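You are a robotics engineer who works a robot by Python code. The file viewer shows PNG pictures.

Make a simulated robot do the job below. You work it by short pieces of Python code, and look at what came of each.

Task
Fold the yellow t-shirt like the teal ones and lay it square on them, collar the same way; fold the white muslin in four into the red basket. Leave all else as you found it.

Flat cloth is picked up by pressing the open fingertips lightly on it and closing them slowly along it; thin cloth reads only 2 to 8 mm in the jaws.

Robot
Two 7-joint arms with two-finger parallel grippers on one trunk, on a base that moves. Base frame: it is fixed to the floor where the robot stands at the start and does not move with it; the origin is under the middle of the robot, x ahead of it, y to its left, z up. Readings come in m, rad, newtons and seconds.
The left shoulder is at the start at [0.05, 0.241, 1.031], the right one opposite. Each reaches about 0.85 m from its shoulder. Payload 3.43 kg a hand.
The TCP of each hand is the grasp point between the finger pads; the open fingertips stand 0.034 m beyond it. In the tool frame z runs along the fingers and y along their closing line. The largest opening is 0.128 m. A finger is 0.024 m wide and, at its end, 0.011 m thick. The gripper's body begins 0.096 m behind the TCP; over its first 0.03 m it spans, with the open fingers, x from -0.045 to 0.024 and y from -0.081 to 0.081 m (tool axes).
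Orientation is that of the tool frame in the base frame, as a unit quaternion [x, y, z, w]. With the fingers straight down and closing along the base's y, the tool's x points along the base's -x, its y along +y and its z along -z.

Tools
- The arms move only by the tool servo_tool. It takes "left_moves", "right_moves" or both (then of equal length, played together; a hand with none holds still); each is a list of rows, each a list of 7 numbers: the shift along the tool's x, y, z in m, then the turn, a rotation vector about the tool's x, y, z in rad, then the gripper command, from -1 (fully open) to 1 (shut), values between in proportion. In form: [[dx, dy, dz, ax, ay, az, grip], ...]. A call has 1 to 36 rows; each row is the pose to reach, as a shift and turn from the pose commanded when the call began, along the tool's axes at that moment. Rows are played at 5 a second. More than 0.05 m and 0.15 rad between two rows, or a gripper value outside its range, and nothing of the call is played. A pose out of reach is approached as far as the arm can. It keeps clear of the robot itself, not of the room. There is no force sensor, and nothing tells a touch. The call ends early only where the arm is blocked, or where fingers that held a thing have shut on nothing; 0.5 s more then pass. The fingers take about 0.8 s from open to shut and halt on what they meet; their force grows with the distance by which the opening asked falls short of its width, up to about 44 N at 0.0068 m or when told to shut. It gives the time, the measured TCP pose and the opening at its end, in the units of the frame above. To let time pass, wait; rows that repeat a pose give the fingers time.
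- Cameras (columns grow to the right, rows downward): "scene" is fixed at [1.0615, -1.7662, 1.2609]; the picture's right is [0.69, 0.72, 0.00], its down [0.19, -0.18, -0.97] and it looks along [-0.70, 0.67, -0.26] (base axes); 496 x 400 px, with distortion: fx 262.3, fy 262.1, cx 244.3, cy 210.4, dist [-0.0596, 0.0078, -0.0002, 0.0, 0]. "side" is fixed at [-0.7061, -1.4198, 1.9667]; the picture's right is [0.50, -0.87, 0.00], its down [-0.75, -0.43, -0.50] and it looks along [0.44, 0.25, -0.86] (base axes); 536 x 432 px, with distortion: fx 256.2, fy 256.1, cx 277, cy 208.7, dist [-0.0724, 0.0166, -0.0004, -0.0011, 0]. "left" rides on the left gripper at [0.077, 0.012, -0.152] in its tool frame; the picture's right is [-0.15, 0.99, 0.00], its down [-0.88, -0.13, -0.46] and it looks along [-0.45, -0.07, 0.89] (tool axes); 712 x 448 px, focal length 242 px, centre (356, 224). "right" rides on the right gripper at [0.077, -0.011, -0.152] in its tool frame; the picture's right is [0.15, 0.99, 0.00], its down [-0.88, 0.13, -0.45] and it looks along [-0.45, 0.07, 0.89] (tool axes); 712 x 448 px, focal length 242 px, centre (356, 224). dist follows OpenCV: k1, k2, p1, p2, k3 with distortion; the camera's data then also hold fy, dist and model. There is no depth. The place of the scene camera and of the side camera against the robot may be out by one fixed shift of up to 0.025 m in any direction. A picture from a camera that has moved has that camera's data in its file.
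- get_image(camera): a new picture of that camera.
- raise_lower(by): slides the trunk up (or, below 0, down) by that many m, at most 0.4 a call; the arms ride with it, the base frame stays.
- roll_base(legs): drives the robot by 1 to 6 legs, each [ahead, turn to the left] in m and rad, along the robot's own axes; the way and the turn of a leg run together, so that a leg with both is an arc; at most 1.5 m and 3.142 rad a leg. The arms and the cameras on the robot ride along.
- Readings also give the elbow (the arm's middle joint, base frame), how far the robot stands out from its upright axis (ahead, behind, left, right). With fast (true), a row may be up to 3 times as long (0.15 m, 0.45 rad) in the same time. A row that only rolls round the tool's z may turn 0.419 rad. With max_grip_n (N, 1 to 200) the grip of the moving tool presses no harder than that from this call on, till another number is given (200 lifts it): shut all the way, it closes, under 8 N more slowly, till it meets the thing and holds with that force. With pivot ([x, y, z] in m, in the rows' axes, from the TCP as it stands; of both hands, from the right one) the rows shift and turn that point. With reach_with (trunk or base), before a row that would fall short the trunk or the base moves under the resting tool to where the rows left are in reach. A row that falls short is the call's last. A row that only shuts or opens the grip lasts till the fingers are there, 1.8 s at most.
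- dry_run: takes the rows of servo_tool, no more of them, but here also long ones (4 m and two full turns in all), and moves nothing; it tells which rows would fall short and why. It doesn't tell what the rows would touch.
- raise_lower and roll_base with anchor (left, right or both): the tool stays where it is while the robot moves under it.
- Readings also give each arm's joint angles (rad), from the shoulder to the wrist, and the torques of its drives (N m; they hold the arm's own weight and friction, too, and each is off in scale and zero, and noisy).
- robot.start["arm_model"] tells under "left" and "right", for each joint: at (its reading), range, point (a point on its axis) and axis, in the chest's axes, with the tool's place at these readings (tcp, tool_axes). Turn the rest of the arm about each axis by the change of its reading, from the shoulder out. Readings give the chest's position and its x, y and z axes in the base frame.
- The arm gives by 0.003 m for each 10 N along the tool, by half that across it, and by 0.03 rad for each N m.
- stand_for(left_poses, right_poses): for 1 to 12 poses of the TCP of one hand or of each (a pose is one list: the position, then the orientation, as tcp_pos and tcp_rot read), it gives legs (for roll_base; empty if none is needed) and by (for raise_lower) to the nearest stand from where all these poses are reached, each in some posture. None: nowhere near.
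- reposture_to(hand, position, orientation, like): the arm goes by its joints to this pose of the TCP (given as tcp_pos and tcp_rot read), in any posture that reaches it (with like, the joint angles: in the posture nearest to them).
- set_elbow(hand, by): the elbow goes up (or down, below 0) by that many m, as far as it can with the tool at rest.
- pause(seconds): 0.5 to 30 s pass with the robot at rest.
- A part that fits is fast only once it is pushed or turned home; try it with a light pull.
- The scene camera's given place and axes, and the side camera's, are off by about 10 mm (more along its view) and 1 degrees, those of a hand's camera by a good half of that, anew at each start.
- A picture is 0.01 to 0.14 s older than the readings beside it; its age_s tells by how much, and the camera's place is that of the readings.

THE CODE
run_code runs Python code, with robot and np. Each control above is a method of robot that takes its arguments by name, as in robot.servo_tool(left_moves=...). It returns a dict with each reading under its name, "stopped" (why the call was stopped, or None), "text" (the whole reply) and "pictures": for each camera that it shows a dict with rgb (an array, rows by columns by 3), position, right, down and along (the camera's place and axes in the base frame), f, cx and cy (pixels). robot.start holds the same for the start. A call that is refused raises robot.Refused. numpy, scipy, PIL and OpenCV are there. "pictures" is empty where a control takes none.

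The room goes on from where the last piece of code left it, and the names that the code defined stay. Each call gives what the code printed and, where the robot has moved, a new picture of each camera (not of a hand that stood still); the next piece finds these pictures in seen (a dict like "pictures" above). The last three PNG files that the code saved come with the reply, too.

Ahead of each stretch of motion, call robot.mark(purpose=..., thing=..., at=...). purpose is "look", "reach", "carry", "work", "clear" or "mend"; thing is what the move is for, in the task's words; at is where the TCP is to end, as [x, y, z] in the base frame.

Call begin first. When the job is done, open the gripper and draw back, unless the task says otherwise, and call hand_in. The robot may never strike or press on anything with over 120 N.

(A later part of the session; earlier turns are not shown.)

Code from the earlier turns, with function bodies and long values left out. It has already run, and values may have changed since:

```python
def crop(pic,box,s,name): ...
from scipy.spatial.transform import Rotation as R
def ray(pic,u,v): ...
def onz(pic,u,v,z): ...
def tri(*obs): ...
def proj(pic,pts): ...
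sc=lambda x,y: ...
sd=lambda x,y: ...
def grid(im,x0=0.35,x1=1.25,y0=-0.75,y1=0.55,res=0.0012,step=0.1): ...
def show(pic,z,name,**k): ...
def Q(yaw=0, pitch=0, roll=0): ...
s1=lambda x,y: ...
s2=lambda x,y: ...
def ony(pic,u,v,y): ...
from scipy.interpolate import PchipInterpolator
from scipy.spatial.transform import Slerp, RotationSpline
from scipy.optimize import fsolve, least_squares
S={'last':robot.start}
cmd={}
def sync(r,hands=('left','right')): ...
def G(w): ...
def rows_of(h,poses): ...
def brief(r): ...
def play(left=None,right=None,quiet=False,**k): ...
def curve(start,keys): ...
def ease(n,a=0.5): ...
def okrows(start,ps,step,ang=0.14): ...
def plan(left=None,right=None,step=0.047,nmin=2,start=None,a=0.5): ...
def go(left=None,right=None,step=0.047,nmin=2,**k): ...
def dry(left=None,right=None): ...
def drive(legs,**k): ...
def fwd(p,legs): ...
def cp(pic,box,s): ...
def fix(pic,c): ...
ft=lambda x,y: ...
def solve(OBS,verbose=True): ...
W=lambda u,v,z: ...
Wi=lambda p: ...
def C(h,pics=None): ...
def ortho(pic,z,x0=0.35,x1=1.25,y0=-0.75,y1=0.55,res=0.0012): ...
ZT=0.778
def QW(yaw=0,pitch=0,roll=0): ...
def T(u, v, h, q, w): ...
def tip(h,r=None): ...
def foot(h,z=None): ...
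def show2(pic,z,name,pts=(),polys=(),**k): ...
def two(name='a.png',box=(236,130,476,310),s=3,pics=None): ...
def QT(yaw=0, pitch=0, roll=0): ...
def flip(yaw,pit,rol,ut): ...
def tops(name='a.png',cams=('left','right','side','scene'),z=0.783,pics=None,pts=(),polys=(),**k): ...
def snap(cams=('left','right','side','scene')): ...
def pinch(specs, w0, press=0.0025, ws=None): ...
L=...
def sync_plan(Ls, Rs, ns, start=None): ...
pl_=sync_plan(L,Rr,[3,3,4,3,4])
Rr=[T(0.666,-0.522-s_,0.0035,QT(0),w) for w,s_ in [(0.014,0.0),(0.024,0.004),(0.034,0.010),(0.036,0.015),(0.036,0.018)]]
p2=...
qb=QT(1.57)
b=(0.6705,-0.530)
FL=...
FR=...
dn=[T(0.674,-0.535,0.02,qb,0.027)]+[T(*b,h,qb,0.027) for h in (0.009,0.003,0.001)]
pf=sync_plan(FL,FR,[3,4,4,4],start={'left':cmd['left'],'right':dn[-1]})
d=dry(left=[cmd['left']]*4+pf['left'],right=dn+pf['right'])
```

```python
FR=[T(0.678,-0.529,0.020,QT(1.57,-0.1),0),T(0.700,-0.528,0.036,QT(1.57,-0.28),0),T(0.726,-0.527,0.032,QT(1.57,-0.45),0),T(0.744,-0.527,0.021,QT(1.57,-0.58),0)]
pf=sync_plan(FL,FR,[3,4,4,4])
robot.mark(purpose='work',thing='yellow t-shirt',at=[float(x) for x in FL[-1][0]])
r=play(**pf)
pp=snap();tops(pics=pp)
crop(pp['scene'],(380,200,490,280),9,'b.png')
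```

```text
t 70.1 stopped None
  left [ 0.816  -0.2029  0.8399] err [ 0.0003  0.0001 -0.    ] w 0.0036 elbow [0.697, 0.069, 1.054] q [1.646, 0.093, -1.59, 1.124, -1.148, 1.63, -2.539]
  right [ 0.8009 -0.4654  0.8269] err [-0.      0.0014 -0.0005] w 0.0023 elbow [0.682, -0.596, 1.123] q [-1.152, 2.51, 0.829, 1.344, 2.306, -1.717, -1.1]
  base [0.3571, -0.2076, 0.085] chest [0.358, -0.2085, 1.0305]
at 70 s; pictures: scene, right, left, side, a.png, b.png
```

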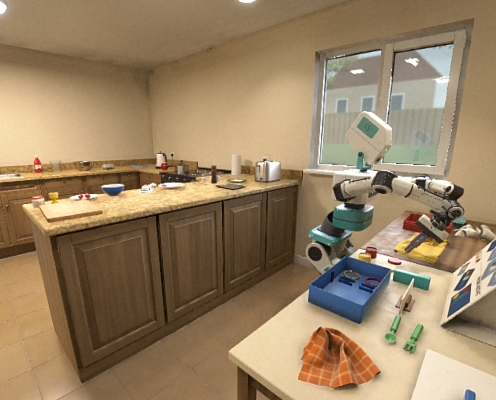

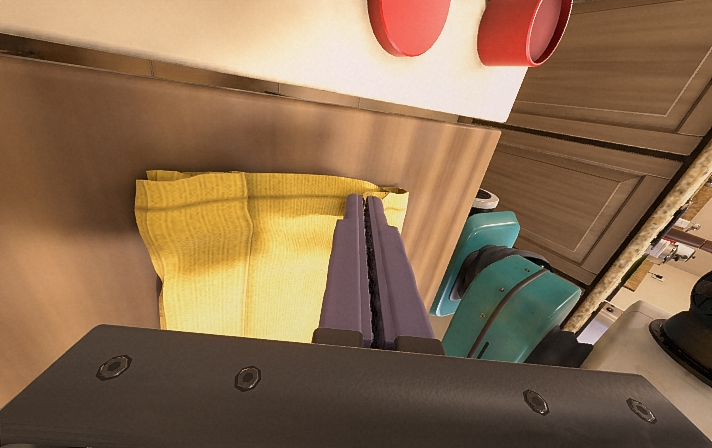

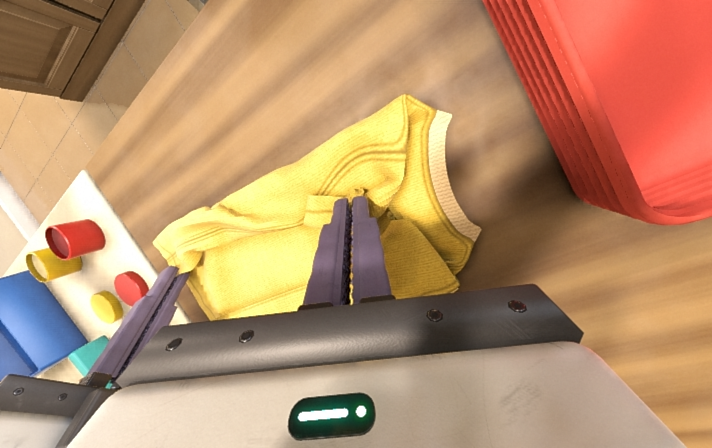

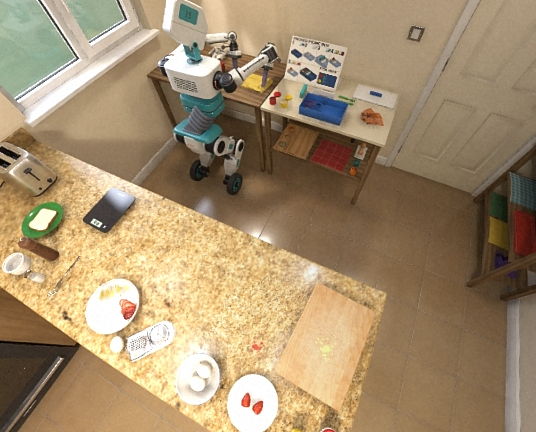

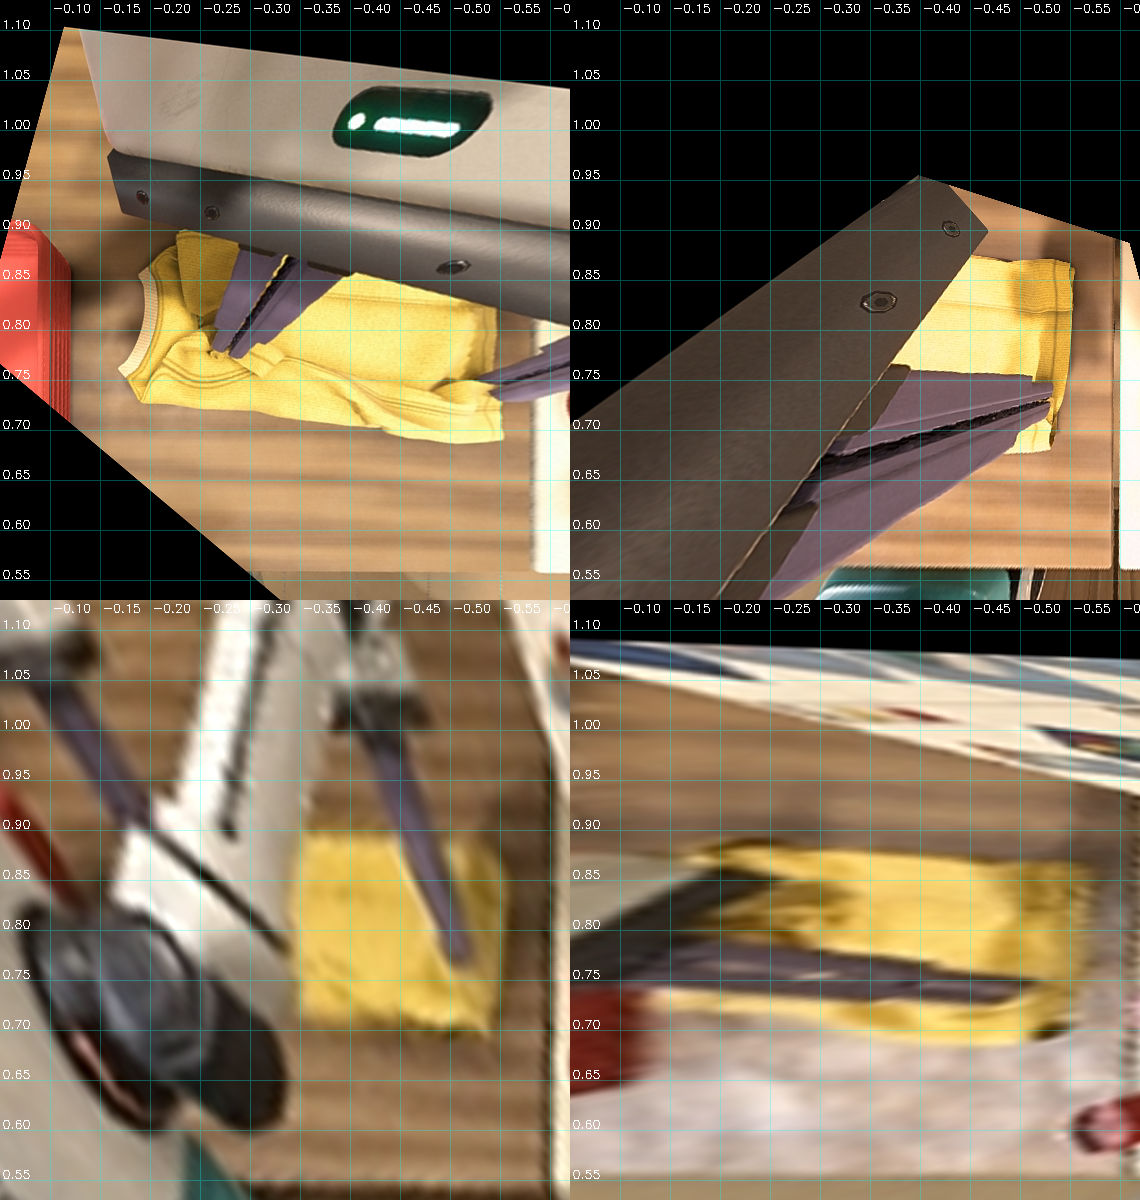

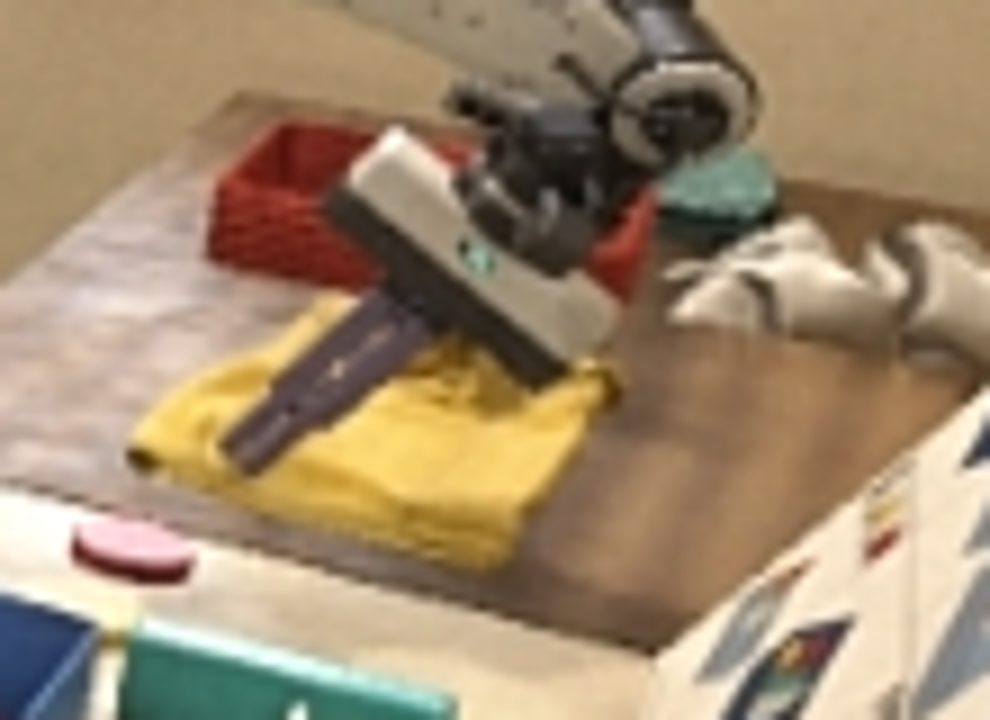

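```python
crop(seen['left'],(140,80,500,330),3,'a.png')
crop(seen['right'],(300,150,450,260),7,'b.png')
```

```text
at 70 s; pictures: a.png, b.png
```

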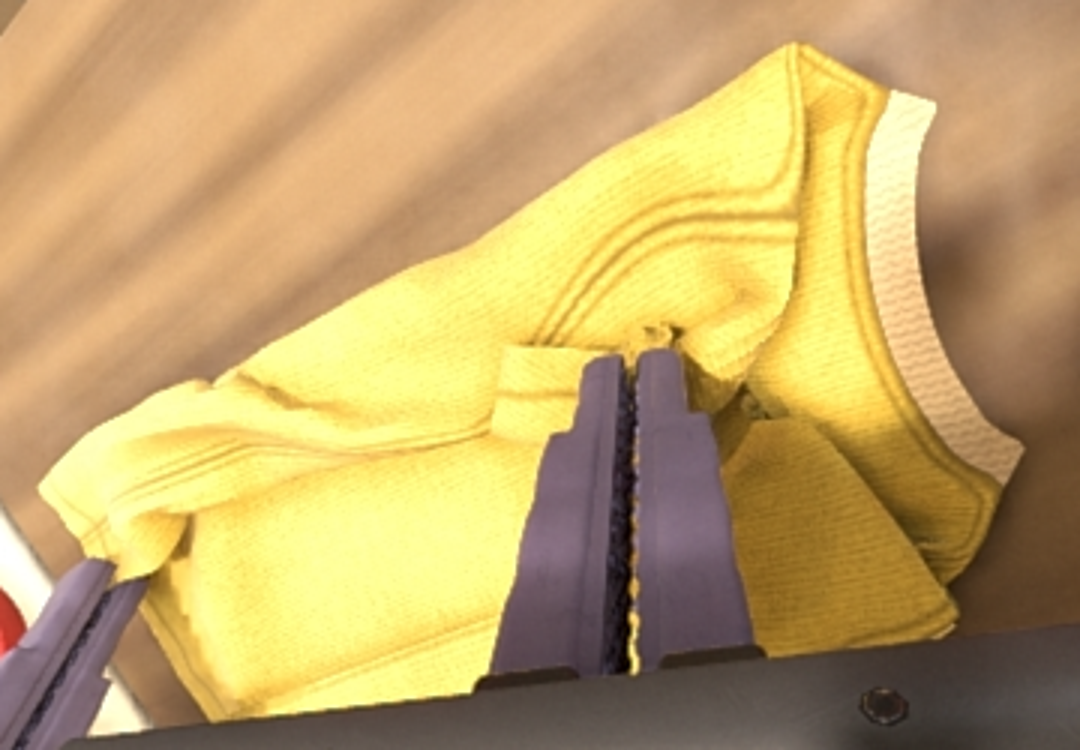

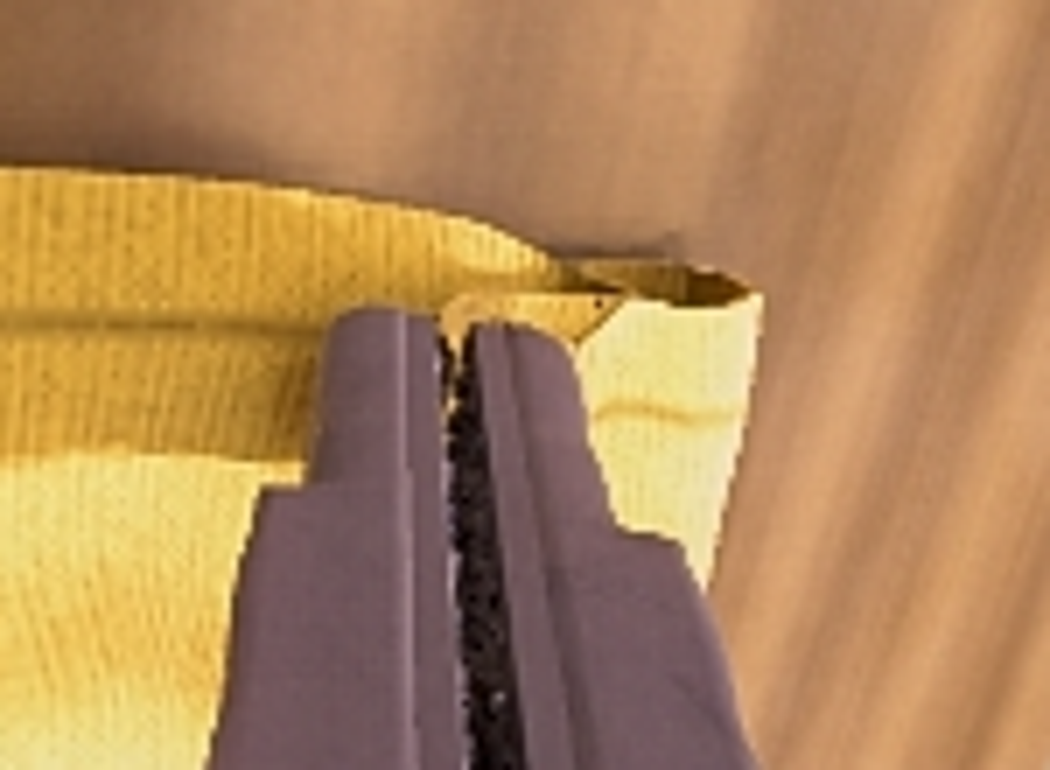

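```python
L=[T(0.792,-0.270,0.038,QT(-0.45,-0.32,-0.15),0)]
Rr=[T(0.774,-0.531,0.018,QT(1.57,-0.46),0)]
p1=sync_plan(L,Rr,[4])
L2=[T(0.793,-0.270,0.040,QT(-0.45,-0.31,-0.15),0.03),T(0.805,-0.268,0.075,QT(-0.4,-0.2,-0.15),0.036),T(0.79,-0.22,0.15,QT(-0.3,0.0,-0.1),0.04)]
R2=[T(0.780,-0.531,0.018,QT(1.57,-0.40),0.016),T(0.815,-0.531,0.028,QT(1.57,-0.22),0.022),T(0.81,-0.50,0.14,QT(1.2,0.0),0.035)]
p2=sync_plan(L2,R2,[4,4,5],start={'left':L[-1],'right':Rr[-1]})
d=dry(left=p1['left']+p2['left'],right=p1['right']+p2['right'])
if 'every row is in reach' in d['text']:
    robot.mark(purpose='work',thing='yellow t-shirt',at=[float(x) for x in Rr[-1][0]])
    r=play(**p1,quiet=True)
    robot.mark(purpose='clear',thing='yellow t-shirt',at=[float(x) for x in R2[-1][0]])
    r=play(**p2)
    pp=snap();tops(pics=pp)
    crop(pp['scene'],(380,200,490,280),9,'b.png')
```

```text
every row is in reach
t 74.6 stopped None
  left [ 0.8046 -0.1547  0.9623] err [0.0003 0.0005 0.0005] w 0.0386 elbow [0.663, 0.13, 1.142] q [1.946, 0.298, -1.541, 1.491, -1.192, 1.637, -2.21]
  right [ 0.8459 -0.4357  0.9523] err [-0.0002  0.0005  0.0003] w 0.0353 elbow [0.611, -0.625, 1.204] q [-0.719, 2.419, 0.857, 1.632, 2.168, -1.478, -0.546]
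  base [0.3571, -0.2076, 0.085] chest [0.358, -0.2084, 1.0301]
at 75 s; pictures: scene, right, left, side, a.png, b.png
```

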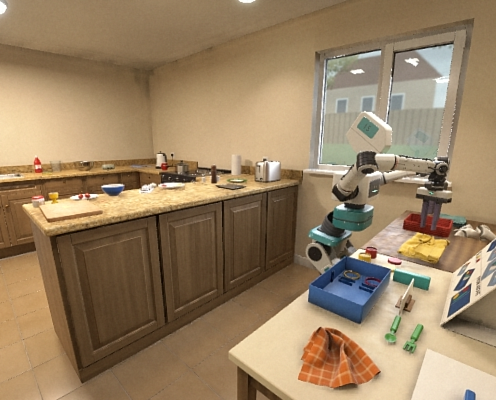

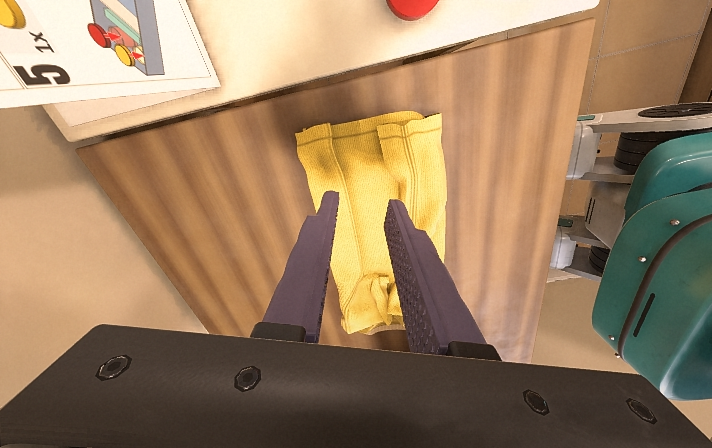

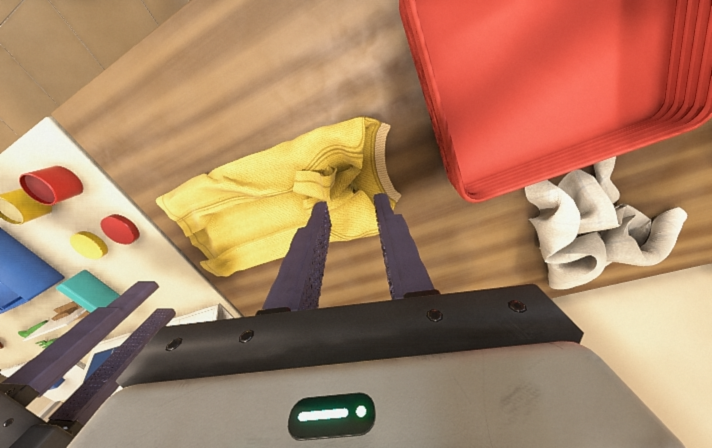

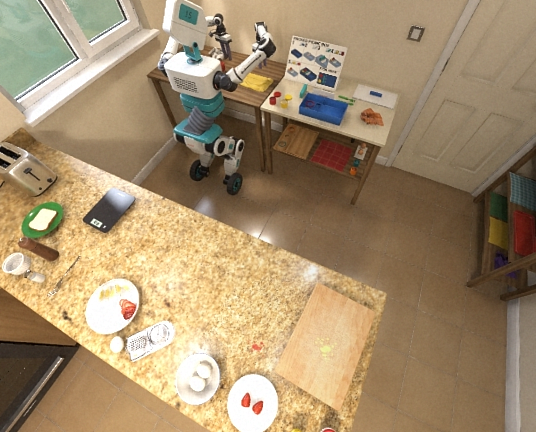

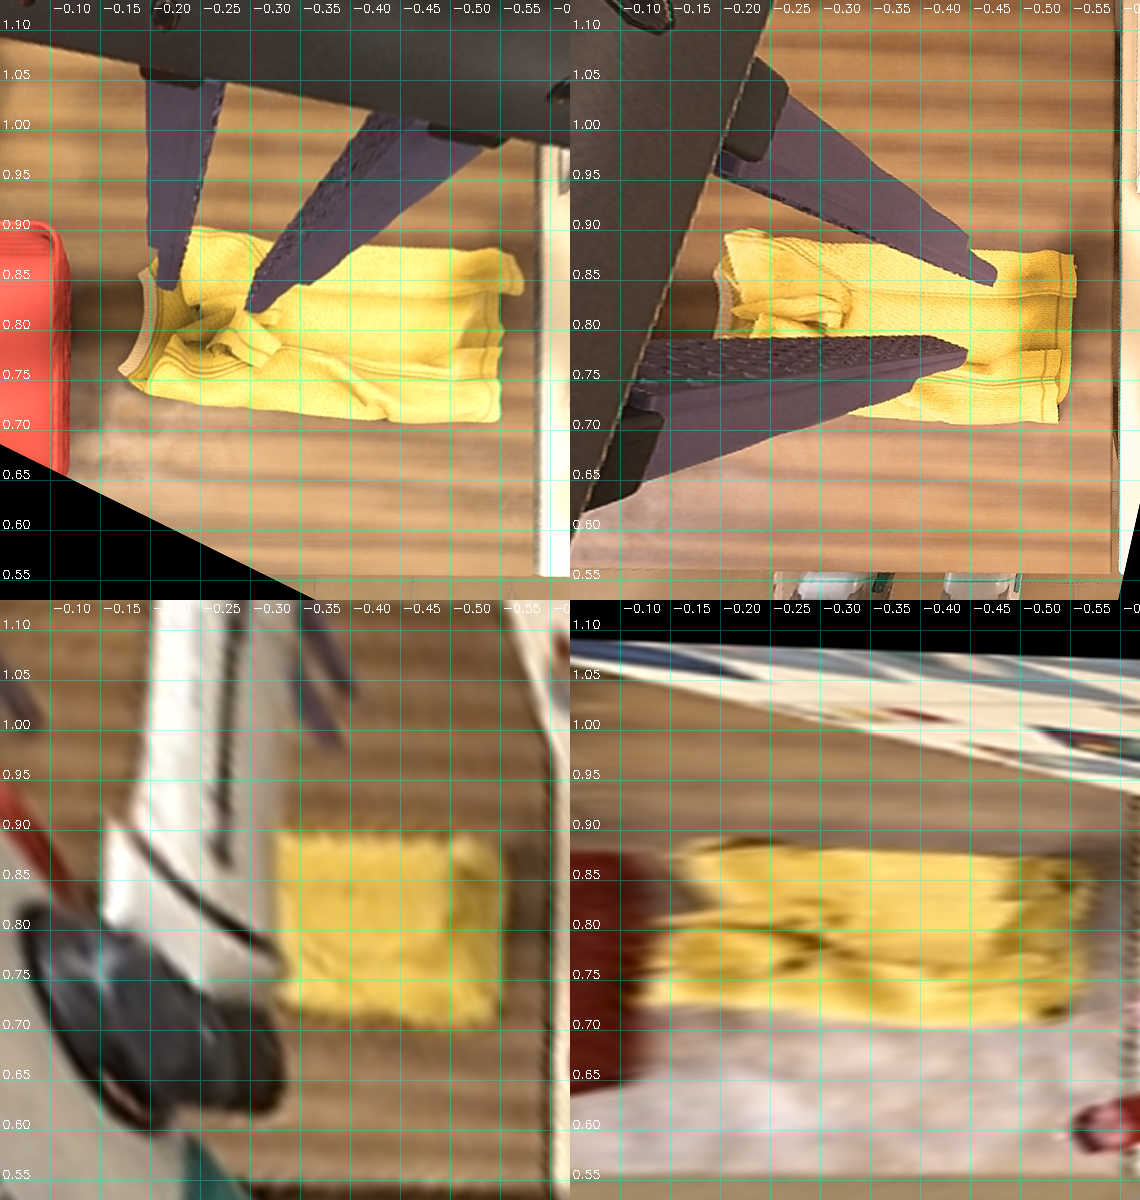

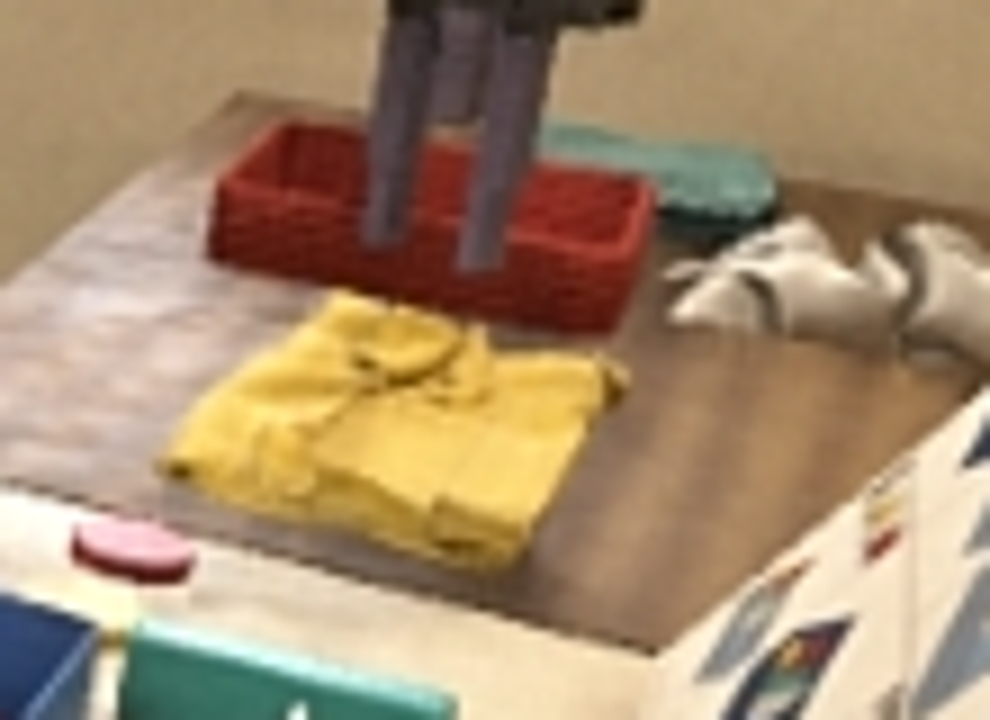

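```python
Fp=dict(seen)
crop(Fp['left'],(270,105,420,255),7,'a.png')
crop(Fp['right'],(285,100,455,345),4,'b.png')
crop(Fp['left'],(510,145,700,300),6,'c.png')
```

```text
at 75 s; pictures: a.png, b.png, c.png
```

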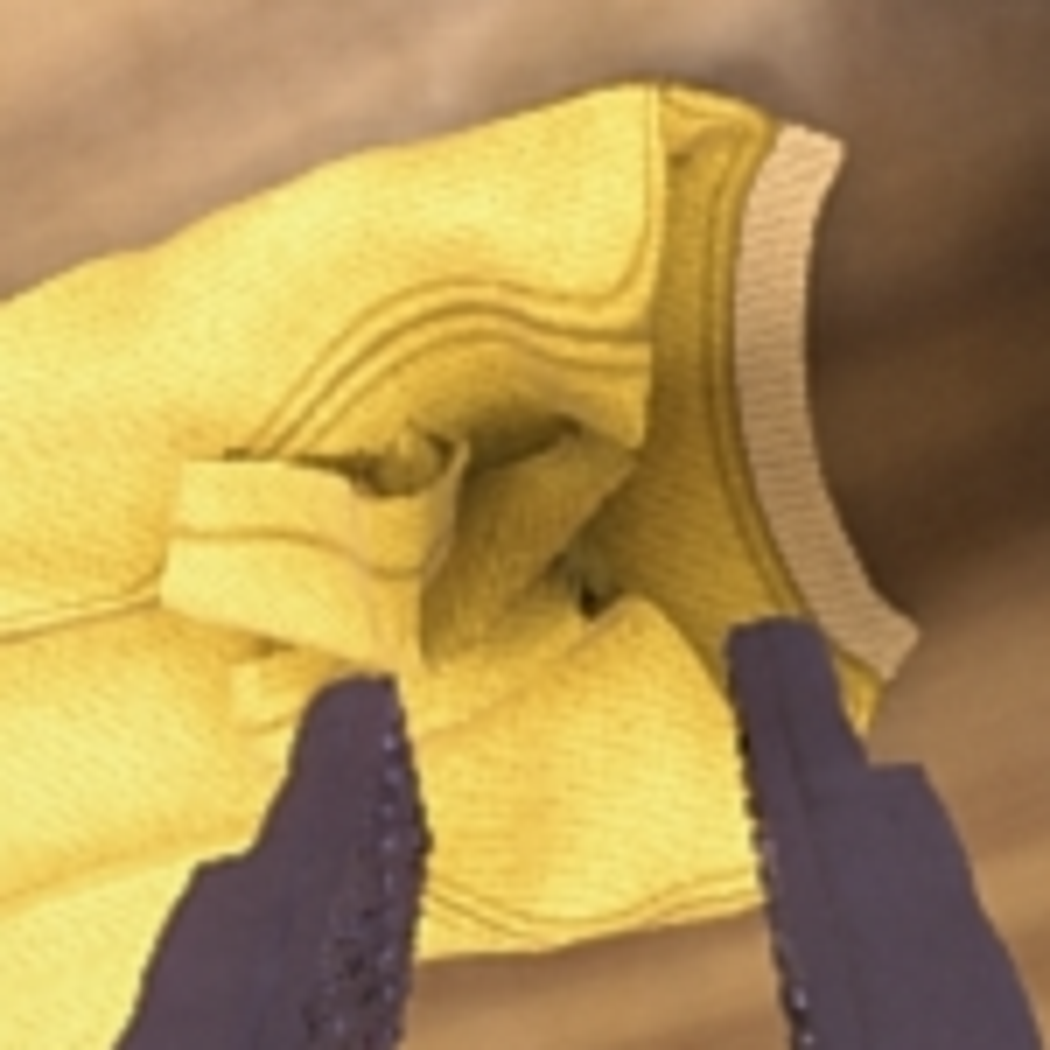

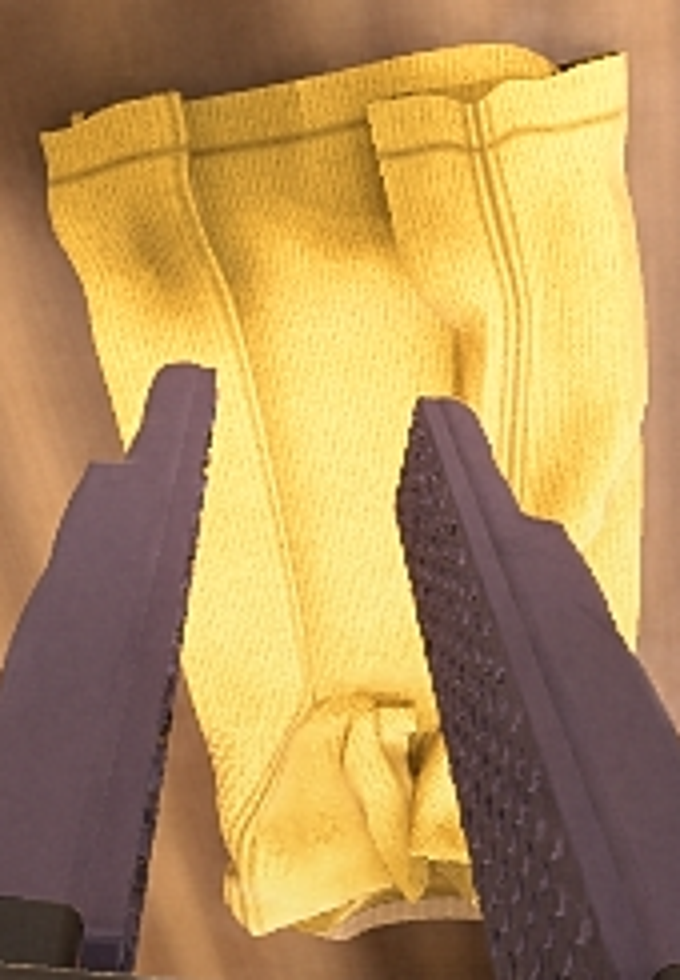

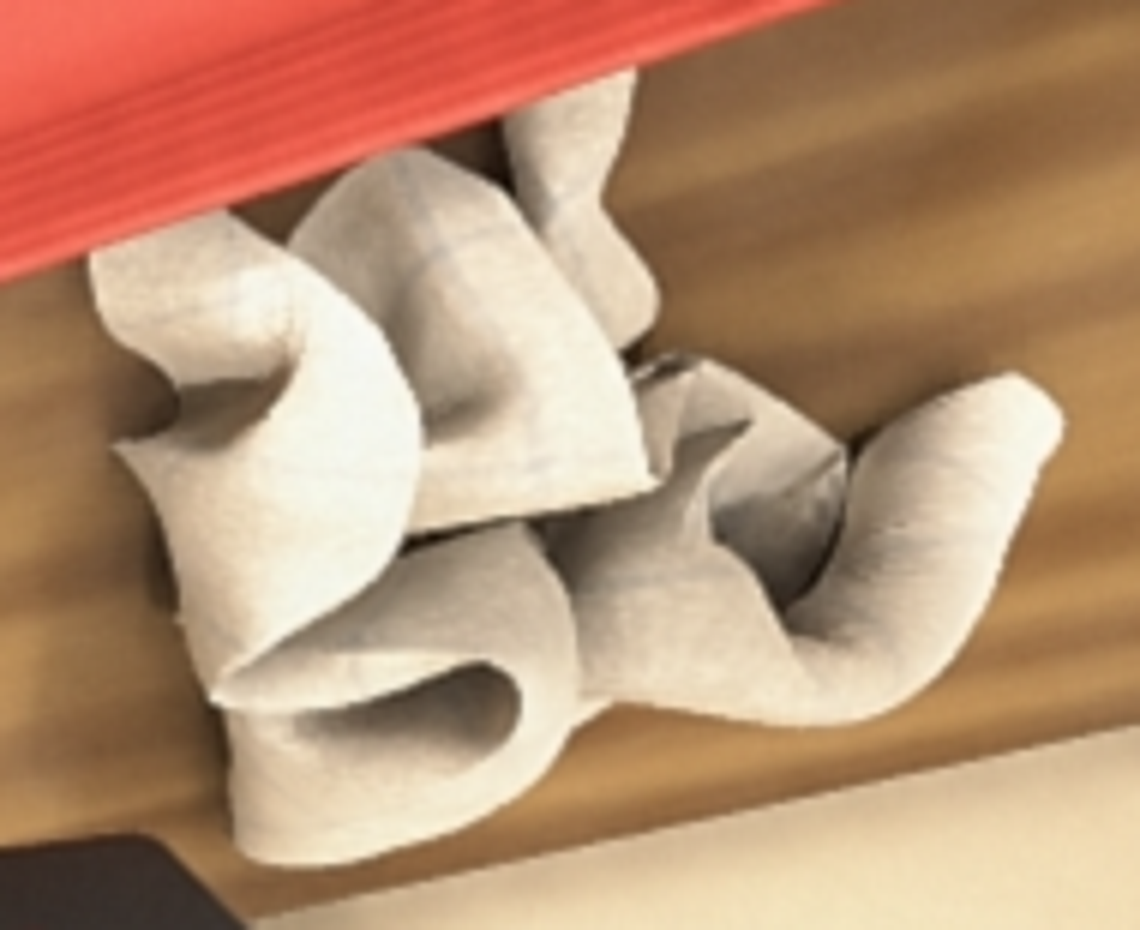

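```python
AM=robot.start['arm_model']
def FK(h,q,r=None,base=None):
    m=AM[h];Rm=np.eye(3);t=np.zeros(3);pts=[]
    for i in range(7):
        p=np.array(m['point'][i]);ax=np.array(m['axis'][i]);ax=ax/np.linalg.norm(ax)
        pts.append(Rm@p+t)
        Ri=R.from_rotvec(ax*(q[i]-m['at'][i])).as_matrix()
        t=Rm@(p-Ri@p)+t;Rm=Rm@Ri
    tcp=Rm@np.array(m['tcp'])+t;Rt=Rm@np.array(m['tool_axes']).T
    if base is None:
        r=r or S['last'];c=np.array(r['chest position']);Ax=np.array(r['chest axes']).T
    else:
        c=np.array([base[0],base[1],base[3]]);Ax=R.from_euler('z',base[2]).as_matrix()
    return c+Ax@tcp,R.from_matrix(Ax@Rt),np.array([c+Ax@p for p in pts])
def IK(h,pose,q0,base=None,w=0.003):
    lo,hi=np.array(AM[h]['range']).T
    def f(q):
        p,Rr_,_=FK(h,q,base=base)
        return np.r_[p-pose[0],0.3*(Rr_*pose[1].inv()).as_rotvec(),w*(q-q0)]
    s=least_squares(f,np.clip(q0,lo+1e-3,hi-1e-3),bounds=(lo,hi))
    return s.x,np.linalg.norm(s.fun[:6])
r=S['last']
for h in ('left','right'):
    p,q,_=FK(h,r[h+'_joint angles']);print(h,p-r[h+'_tcp_pos'],(q*R.from_quat(r[h+'_tcp_rot']).inv()).magnitude())
q0=np.array(r['right_joint angles'])
qn=np.array([q0[0]+np.pi,np.pi-q0[1],q0[2]-np.pi,*q0[3:]])
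print(qn,FK('right',qn)[0])
tg=T(0.83,-0.50,0.15,QT(0,0.15),0.045)
qs,e=IK('right',tg,np.array([2.0,0.5,-1.7,1.6,2.0,-1.5,0.5]));print(qs,e,Wi(FK('right',qs)[2][3]))
for s_ in np.linspace(0,1,11):
    p,q,pts=FK('right',q0+(qs-q0)*s_);print(round(s_,1),Wi(p),q.apply([0,0,1]),Wi(pts[3]))
```

```text
left [-0.0001 -0.0003 -0.0001] 0.0012772275929937326
right [-0.0003  0.0002  0.    ] 0.0009757934312767144
[ 2.4226  0.7226 -2.2846  1.632   2.168  -1.478  -0.546 ] [ 0.8456 -0.4355  0.9523]
[ 2.1379  0.8788 -1.8067  1.7048  1.8424 -1.6253  0.8044] 2.6611482073866692e-05 [ 0.574  -0.7022  1.1404]
0.0 [ 0.8096 -0.4992  0.9523] [ 0.0023  0.0022 -1.    ] [ 0.5616 -0.6696  1.2039]
0.1 [ 0.7964 -0.6037  0.9876] [ 0.0953 -0.0121 -0.9954] [ 0.494  -0.7072  1.2108]
0.2 [ 0.765  -0.6813  0.9952] [ 0.1516  0.034  -0.9879] [ 0.4352 -0.7388  1.1904]
0.3 [ 0.737  -0.7238  0.9751] [ 0.1855  0.1311 -0.9739] [ 0.3958 -0.7631  1.1495]
0.4 [ 0.7271 -0.7293  0.9403] [ 0.1974  0.255  -0.9466] [ 0.3824 -0.779   1.0995]
0.5 [ 0.7375 -0.7025  0.9079] [ 0.1802  0.3727 -0.9103] [ 0.3959 -0.7861  1.0531]
0.6 [ 0.7605 -0.6534  0.8902] [ 0.1341  0.45   -0.8829] [ 0.4313 -0.7843  1.0223]
0.7 [ 0.7848 -0.5956  0.8904] [ 0.0771  0.4594 -0.8849] [ 0.4788 -0.7741  1.0154]
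0.8 [ 0.8034 -0.5433  0.9046] [ 0.0427  0.3863 -0.9214] [ 0.5261 -0.7563  1.0354]
0.9 [ 0.8158 -0.5088  0.9282] [ 0.0636  0.2317 -0.9707] [ 0.561  -0.7319  1.0795]
1.0 [ 0.8249 -0.5     0.9616] [ 0.1489  0.0115 -0.9888] [ 0.574  -0.7022  1.1404]
at 75 s; pictures: none, as the robot has not moved
```

```python
def onv(pic,u,v,vv):
    o,d=ray(pic,u,v);o=Wi(o);d=Wi(d);return o+d*(vv-o[1])/d[1]-[0,0,ZT]
cs=C('scene',Fp);cl=C('left',Fp);cr=C('right',Fp)
s9=cp(cs,(380,200),9);la=cp(cl,(270,105),7);rb=cp(cr,(285,100),4)
print('cuff top',onv(*s9(405,315),-0.26),'far bunch',onv(*s9(475,330),-0.26),'shoulder',onv(*s9(335,295),-0.2))
def t2(*o):
    p,e=tri(*o);return Wi(p)-[0,0,ZT],np.round(e,4)
l1=lambda x,y:(cl,x,y)
print('hem near fold',t2(rb(625,55),l1(156,200)))
print('hem far flap',t2(rb(178,92),l1(201,266)))
print('near flap end',t2(rb(370,103),l1(179,222)))
print('far armpit',t2(rb(310,700),l1(290,212)))
print('far sleeve top',t2(rb(415,900),la(640,598)))
for n,xy in {'cuff low':(185,460),'pleat':(465,445),'crest':(420,665),'top':(640,445),'shoulder':(655,85)}.items():
    print(n,[Wi(onz(*la(*xy),ZT+h))[:2] for h in (0.015,0.035)])
crop(Fp['left'],(145,160,285,290),7,'a.png')
```

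```text
cuff top [ 0.7803 -0.26    0.0356] far bunch [ 0.8166 -0.26    0.0348] shoulder [ 0.7354 -0.2     0.0227]
hem near fold (array([ 0.7102, -0.5379,  0.0123]), array([0.0007, 0.0007]))
hem far flap (array([ 0.8347, -0.5555,  0.0205]), array([0.0036, 0.0036]))
near flap end (array([ 0.7682, -0.5418,  0.0026]), array([0.0116, 0.0116]))
far armpit (array([ 0.8254, -0.3469,  0.019 ]), array([0.0141, 0.0141]))
far sleeve top (array([ 0.8188, -0.2332,  0.0234]), array([0.0009, 0.0009]))
cuff low [array([ 0.7605, -0.3053]), array([ 0.7576, -0.2964])]
pleat [array([ 0.7804, -0.2529]), array([ 0.7763, -0.2473])]
crest [array([ 0.8179, -0.2832]), array([ 0.8114, -0.2757])]
top [array([ 0.7941, -0.2219]), array([ 0.7891, -0.2182])]
shoulder [array([ 0.7375, -0.193 ]), array([ 0.736 , -0.1912])]
at 75 s; pictures: a.png
```

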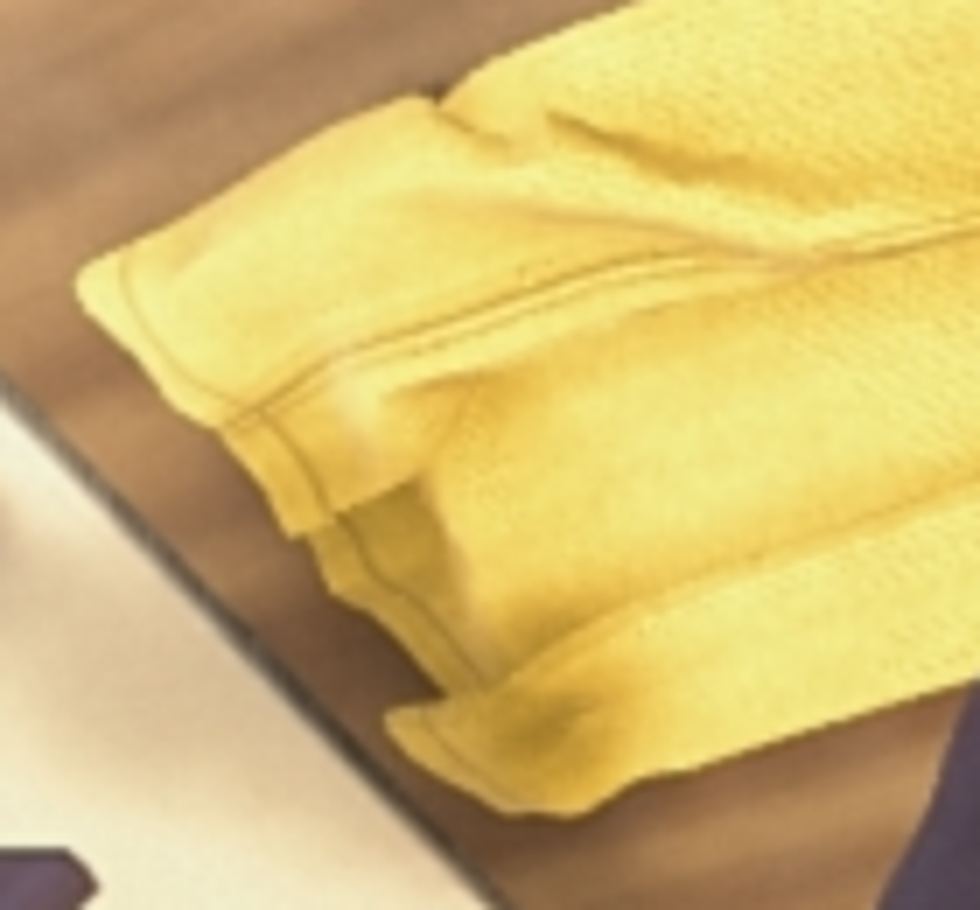

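```python
tg=T(0.835,-0.52,0.15,QT(0,0.1),0.04)
qs,e=IK('right',tg,np.array([2.0,0.5,-1.7,1.6,2.0,-1.5,0.5]));print(qs,e)
q=qs
for k in [T(0.85,-0.529,0,QT(0,0),0),T(0.855,-0.42,0.11,QT(0,0.15,-0.3),0),T(0.865,-0.28,0.04,QT(0,0.25,-0.55),0)]:
    q,e=IK('right',k,q);print('R',q,round(e,4),Wi(FK('right',q)[2][[3,5]]).round(2).tolist())
q=np.array(S['last']['left_joint angles'])
for k in [T(0.735,-0.512,0,QT(0,0.4),0),T(0.74,-0.41,0.11,QT(0,0.5,-0.3),0),T(0.75,-0.27,0.04,QT(0,0.6,-0.55),0)]:
    q,e=IK('left',k,q);print('L',q,round(e,4),Wi(FK('left',q)[2][[3,5]]).round(2).tolist())
robot.mark(purpose='reach',thing='yellow t-shirt',at=[float(x) for x in tg[0]])
r=robot.reposture_to(hand='right',position=[float(x) for x in tg[0]],orientation=[float(x) for x in tg[1].as_quat()],like=[float(x) for x in qs])
sync(r,['right']);brief(r)
```

```text
[ 2.1277  0.8763 -1.8189  1.6143  1.8629 -1.6669  0.7183] 1.9267321445295525e-05
R [ 1.8575  0.8519 -1.9301  1.5596  1.7614 -1.4344  0.6633] 0.0 [[0.6, -0.7, 1.08], [0.85, -0.53, 1.05]]
R [ 2.07    0.4401 -1.9003  1.5769  1.7391 -1.6586  1.0206] 0.0 [[0.65, -0.59, 1.16], [0.81, -0.34, 1.14]]
R [ 1.8957 -0.1574 -1.9922  1.2013  1.6372 -1.7041  1.182 ] 0.0 [[0.68, -0.41, 1.12], [0.8, -0.14, 1.04]]
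L [ 1.5544 -0.4014 -1.5713  1.3382 -1.9897  1.508  -1.4183] 0.0631 [[0.67, -0.13, 1.03], [0.64, -0.43, 1.03]]
L [ 1.6728 -0.1368 -1.3765  1.7642 -2.0058  1.6224 -1.2062] 0.0 [[0.69, -0.06, 1.06], [0.61, -0.34, 1.11]]
L [ 1.3864  0.4995 -1.5035  2.3857 -2.4417  1.399  -1.0683] 0.0001 [[0.67, 0.14, 0.98], [0.6, -0.15, 1.01]]
t 80.4 stopped None
  left [ 0.8046 -0.1548  0.962 ] err [0.0003 0.0004 0.0002] w 0.0386 elbow [0.662, 0.13, 1.144] q [1.955, 0.297, -1.553, 1.491, -1.183, 1.63, -2.213]
  right [ 0.8699 -0.4545  0.9617] err [0. 0. 0.] w 0.0353 elbow [0.632, -0.656, 1.129] q [2.072, 0.883, -1.742, 1.611, 1.831, -1.7, 0.726]
  base [0.3571, -0.2076, 0.085] chest [0.3581, -0.2084, 1.0305]
at 80 s; pictures: scene, right, side
```

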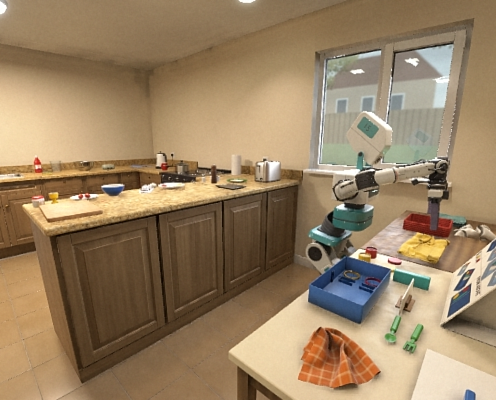

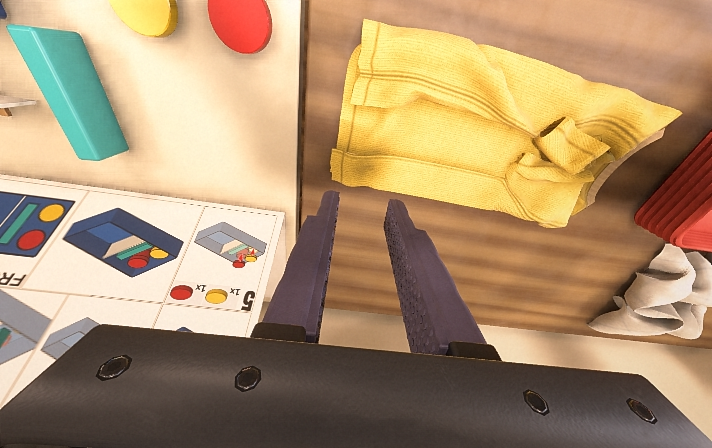

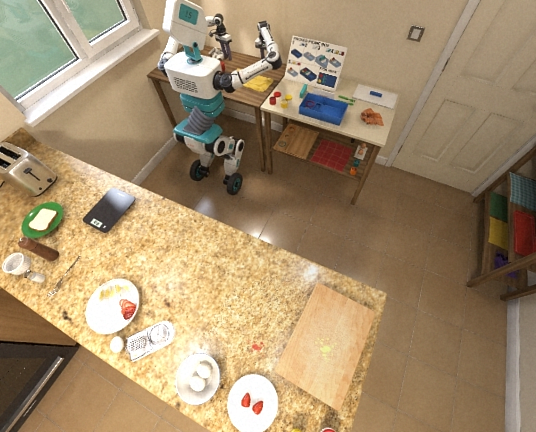

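```python
Gp=dict(seen)
show2(C('right'),0.788,'a.png',x0=0.65,x1=0.95,y0=-0.6,y1=-0.13,res=0.0005)
bx,by,bh=S['last']['robot x, y, heading']
for dh in (-0.15,-0.22,-0.3,-0.38):
    base=(bx,by,bh+dh,1.03);out=[]
    for pl in (0.2,0.35):
        q,e=IK('left',T(0.735,-0.512,0,QT(0,pl),0),np.array([1.7,-0.2,-1.57,1.4,-1.8,1.5,-1.4]),base=base);out.append(round(e,3))
    for pit,rol in ((0.15,-0.2),(0.15,-0.35),(0.3,-0.35),(0.3,-0.5),(0.45,-0.5)):
        q,e=IK('right',T(0.865,-0.27,0.04,QT(0,pit,rol),0),np.array([1.9,-0.15,-2,1.2,1.6,-1.7,1.2]),base=base);out.append(round(e,3))
    print(dh,out)
```

```text
-0.15 [np.float64(0.024), np.float64(0.026), np.float64(0.0), np.float64(0.0), np.float64(0.0), np.float64(0.0), np.float64(0.0)]
-0.22 [np.float64(0.006), np.float64(0.008), np.float64(0.0), np.float64(0.0), np.float64(0.0), np.float64(0.0), np.float64(0.0)]
-0.3 [np.float64(0.0), np.float64(0.0), np.float64(0.0), np.float64(0.015), np.float64(0.0), np.float64(0.018), np.float64(0.0)]
-0.38 [np.float64(0.0), np.float64(0.0), np.float64(0.014), np.float64(0.036), np.float64(0.016), np.float64(0.039), np.float64(0.02)]
at 80 s; pictures: a.png
```

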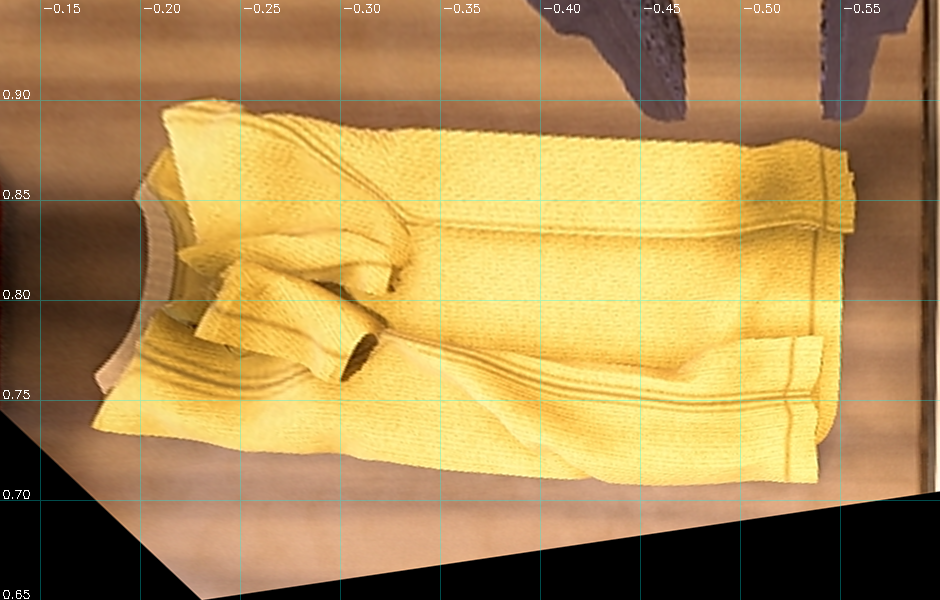

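```python
robot.mark(purpose='reach',thing='yellow t-shirt',at=[float(x) for x in T(0.736,-0.514,0.007,QT(0,0.45),0)[0]])
r=drive([[0,-0.28]],anchor='right')
qa=QT(0,0.45);qb=QT(0,0.1)
a=(0.737,-0.514);b=(0.855,-0.529)
ha=0.002+0.012*np.sin(0.45);hb=0.002+0.012*np.sin(0.1)
p1=plan(left=[T(0.738,-0.49,0.07,QT(0,0.42),0.036),T(*a,0.028,qa,0.036)],right=[T(0.853,-0.528,0.07,qb,0.036),T(*b,0.028,qb,0.036)])
dn={'left':[T(*a,ha+h,qa,0.036) for h in (0.01,0.003,0)],'right':[T(*b,hb+h,qb,0.036) for h in (0.012,0.004,0)]}
FL=[T(0.739,-0.490,0.055,QT(0,0.48,-0.05),0),T(0.744,-0.41,0.105,QT(0,0.53,-0.2),0),T(0.75,-0.33,0.088,QT(0,0.6,-0.35),0),T(0.754,-0.28,0.05,QT(0,0.63,-0.45),0)]
FR=[T(0.857,-0.505,0.055,QT(0,0.13,-0.05),0),T(0.861,-0.425,0.105,QT(0,0.2,-0.18),0),T(0.866,-0.345,0.088,QT(0,0.27,-0.32),0),T(0.87,-0.295,0.048,QT(0,0.3,-0.42),0)]
d=dry(left=p1['left']+dn['left']+FL,right=p1['right']+dn['right']+FR)
if 'every row is in reach' in d['text']:
    r=play(left=p1['left']+dn['left'],right=p1['right']+dn['right'])
    print(tip('left'),tip('right'))
    two(pics=snap(('left','right')))
```

```text
t 83.7 stopped None
  left [ 0.8021 -0.2812  0.9615] err [0. 0. 0.] w 0.0386 elbow [0.745, 0.031, 1.143] q [1.948, 0.293, -1.55, 1.487, -1.189, 1.635, -2.215]
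  right [ 0.869  -0.455   0.9615] err [0. 0. 0.] w 0.0353 elbow [0.599, -0.619, 1.141] q [1.969, 0.436, -1.679, 1.274, 1.847, -1.651, 0.562]
  base [0.3588, -0.2085, -0.2] chest [0.3581, -0.2085, 1.0309]
left hand would fall short: row 7, 8, 9, 10, 11, 12, 15 (row 7: the arm would meet the robot's body; short by 0.03 m and 0.035 rad; the last pose is in reach with the trunk moved by -0.1 m; with reach_with the robot looks for a place from which the rows are in reach)
right hand would fall short: row 15 (row 15: the arm would meet the robot's body; short by 0.018 m and 0.035 rad; no clear posture reaches the last pose from here; it does with the base 0.1 m ahead and 0.0 to the left; it does with the tool turned by [0.192, -0.14, 0.122] rad about the base axes; with reach_with the robot looks for a place from which the rows are in reach)
at 84 s; pictures: scene, left, side
```

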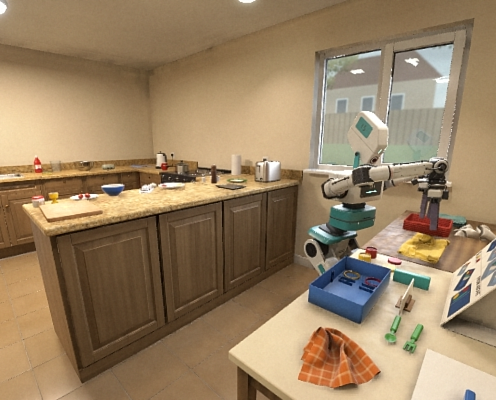

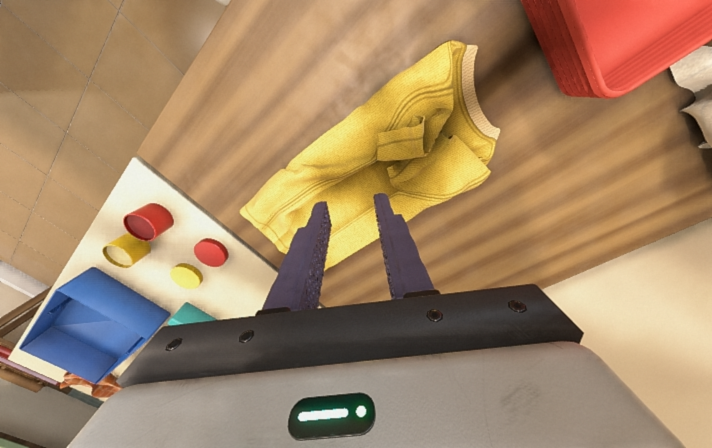

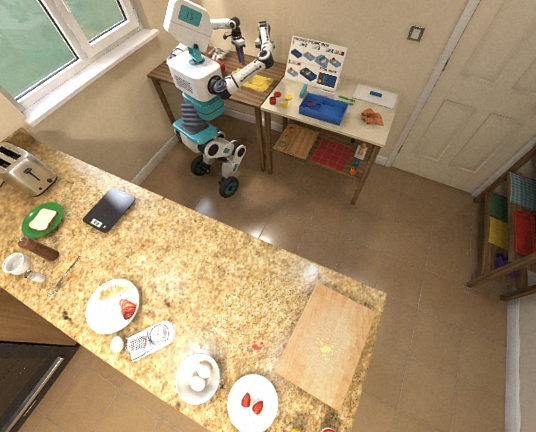

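```python
def dq(left=None,right=None):
    a={}
    if left: a['left_moves']=rows_of('left',left)
    if right: a['right_moves']=rows_of('right',right)
    return robot.dry_run(**a)['text']
for pl,pr in ((0.2,0),(0.3,0),(0.45,0),(0.3,-0.1),(0.15,-0.1),(0.6,0.1)):
    t=dq([T(0.738,-0.49,0.07,QT(0,pl),0.036),T(*a,0.005,QT(0,pl),0.036)],[T(0.853,-0.528,0.07,QT(0,pr),0.036),T(*b,0.003,QT(0,pr),0.036)])
    print(pl,pr,t[:330])
print('left alone, right away')
for pl in (0.0,0.2,0.45):
    t=dq([T(0.78,-0.35,0.15,QT(0,pl),0.036),T(0.738,-0.49,0.07,QT(0,pl),0.036),T(*a,0.005,QT(0,pl),0.036)],[T(0.75,-0.85,0.3,QT(0,0.3),0.036)]*3)
    print(pl,t[:330])
```

```text
0.2 0 left hand would fall short: row 2 (row 2: the arm would meet the robot's body; short by 0.046 m and 0.0 rad; no clear posture reaches the last pose from here; it does with the tool turned by [-0.262, -0.017, -0.052] rad about the base axes; with reach_with the robot looks for a place from which the rows are in reach)
0.3 0 left hand would fall short: row 2 (row 2: the arm would meet the robot's body; short by 0.033 m and 0.0 rad; no clear posture reaches the last pose from here; it does with the tool turned by [-0.244, -0.017, -0.07] rad about the base axes; with reach_with the robot looks for a place from which the rows are in reach)
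0.45 0 left hand would fall short: row 2 (row 2: the arm would meet the robot's body; short by 0.058 m and 0.0 rad; no clear posture reaches the last pose from here; it does with the tool turned by [-0.227, -0.017, -0.122] rad about the base axes; with reach_with the robot looks for a place from which the rows are in reach)
0.3 -0.1 left hand would fall short: row 2 (row 2: the arm would meet the robot's body; short by 0.033 m and 0.0 rad; no clear posture reaches the last pose from here; it does with the tool turned by [-0.244, -0.017, -0.07] rad about the base axes; with reach_with the robot looks for a place from which the rows are in reach)
0.15 -0.1 left hand would fall short: row 2 (row 2: the arm would meet the robot's body; short by 0.023 m and 0.0 rad; no clear posture reaches the last pose from here; it does with the tool turned by [-0.262, -0.017, -0.035] rad about the base axes; with reach_with the robot looks for a place from which the rows are in reach)
0.6 0.1 left hand would fall short: row 1, 2 (row 1: the arm would meet the robot's body; short by 0.019 m and 0.087 rad; no clear posture reaches the last pose from here; it does with the tool turned by [-0.209, -0.017, -0.14] rad about the base axes; with reach_with the robot looks for a place from which the rows are in reach)
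left alone, right away
0.0 left hand would fall short: row 3 (row 3: the arm would meet the robot's body; short by 0.045 m and 0.0 rad; no clear posture reaches the last pose from here; it does with the base 0.1 m ahead and 0.0 to the left; it does with the tool turned by [-0.262, -0.017, 0.0] rad about the base axes; with reach_with the robot looks for a
0.2 left hand would fall short: row 3 (row 3: the arm would meet the robot's body; short by 0.045 m and 0.0 rad; no clear posture reaches the last pose from here; it does with the tool turned by [-0.262, -0.017, -0.052] rad about the base axes; with reach_with the robot looks for a place from which the rows are in reach)
0.45 left hand would fall short: row 3 (row 3: the arm would meet the robot's body; short by 0.058 m and 0.0 rad; no clear posture reaches the last pose from here; it does with the tool turned by [-0.227, -0.017, -0.122] rad about the base axes; with reach_with the robot looks for a place from which the rows are in reach)
at 84 s; pictures: scene, side
```

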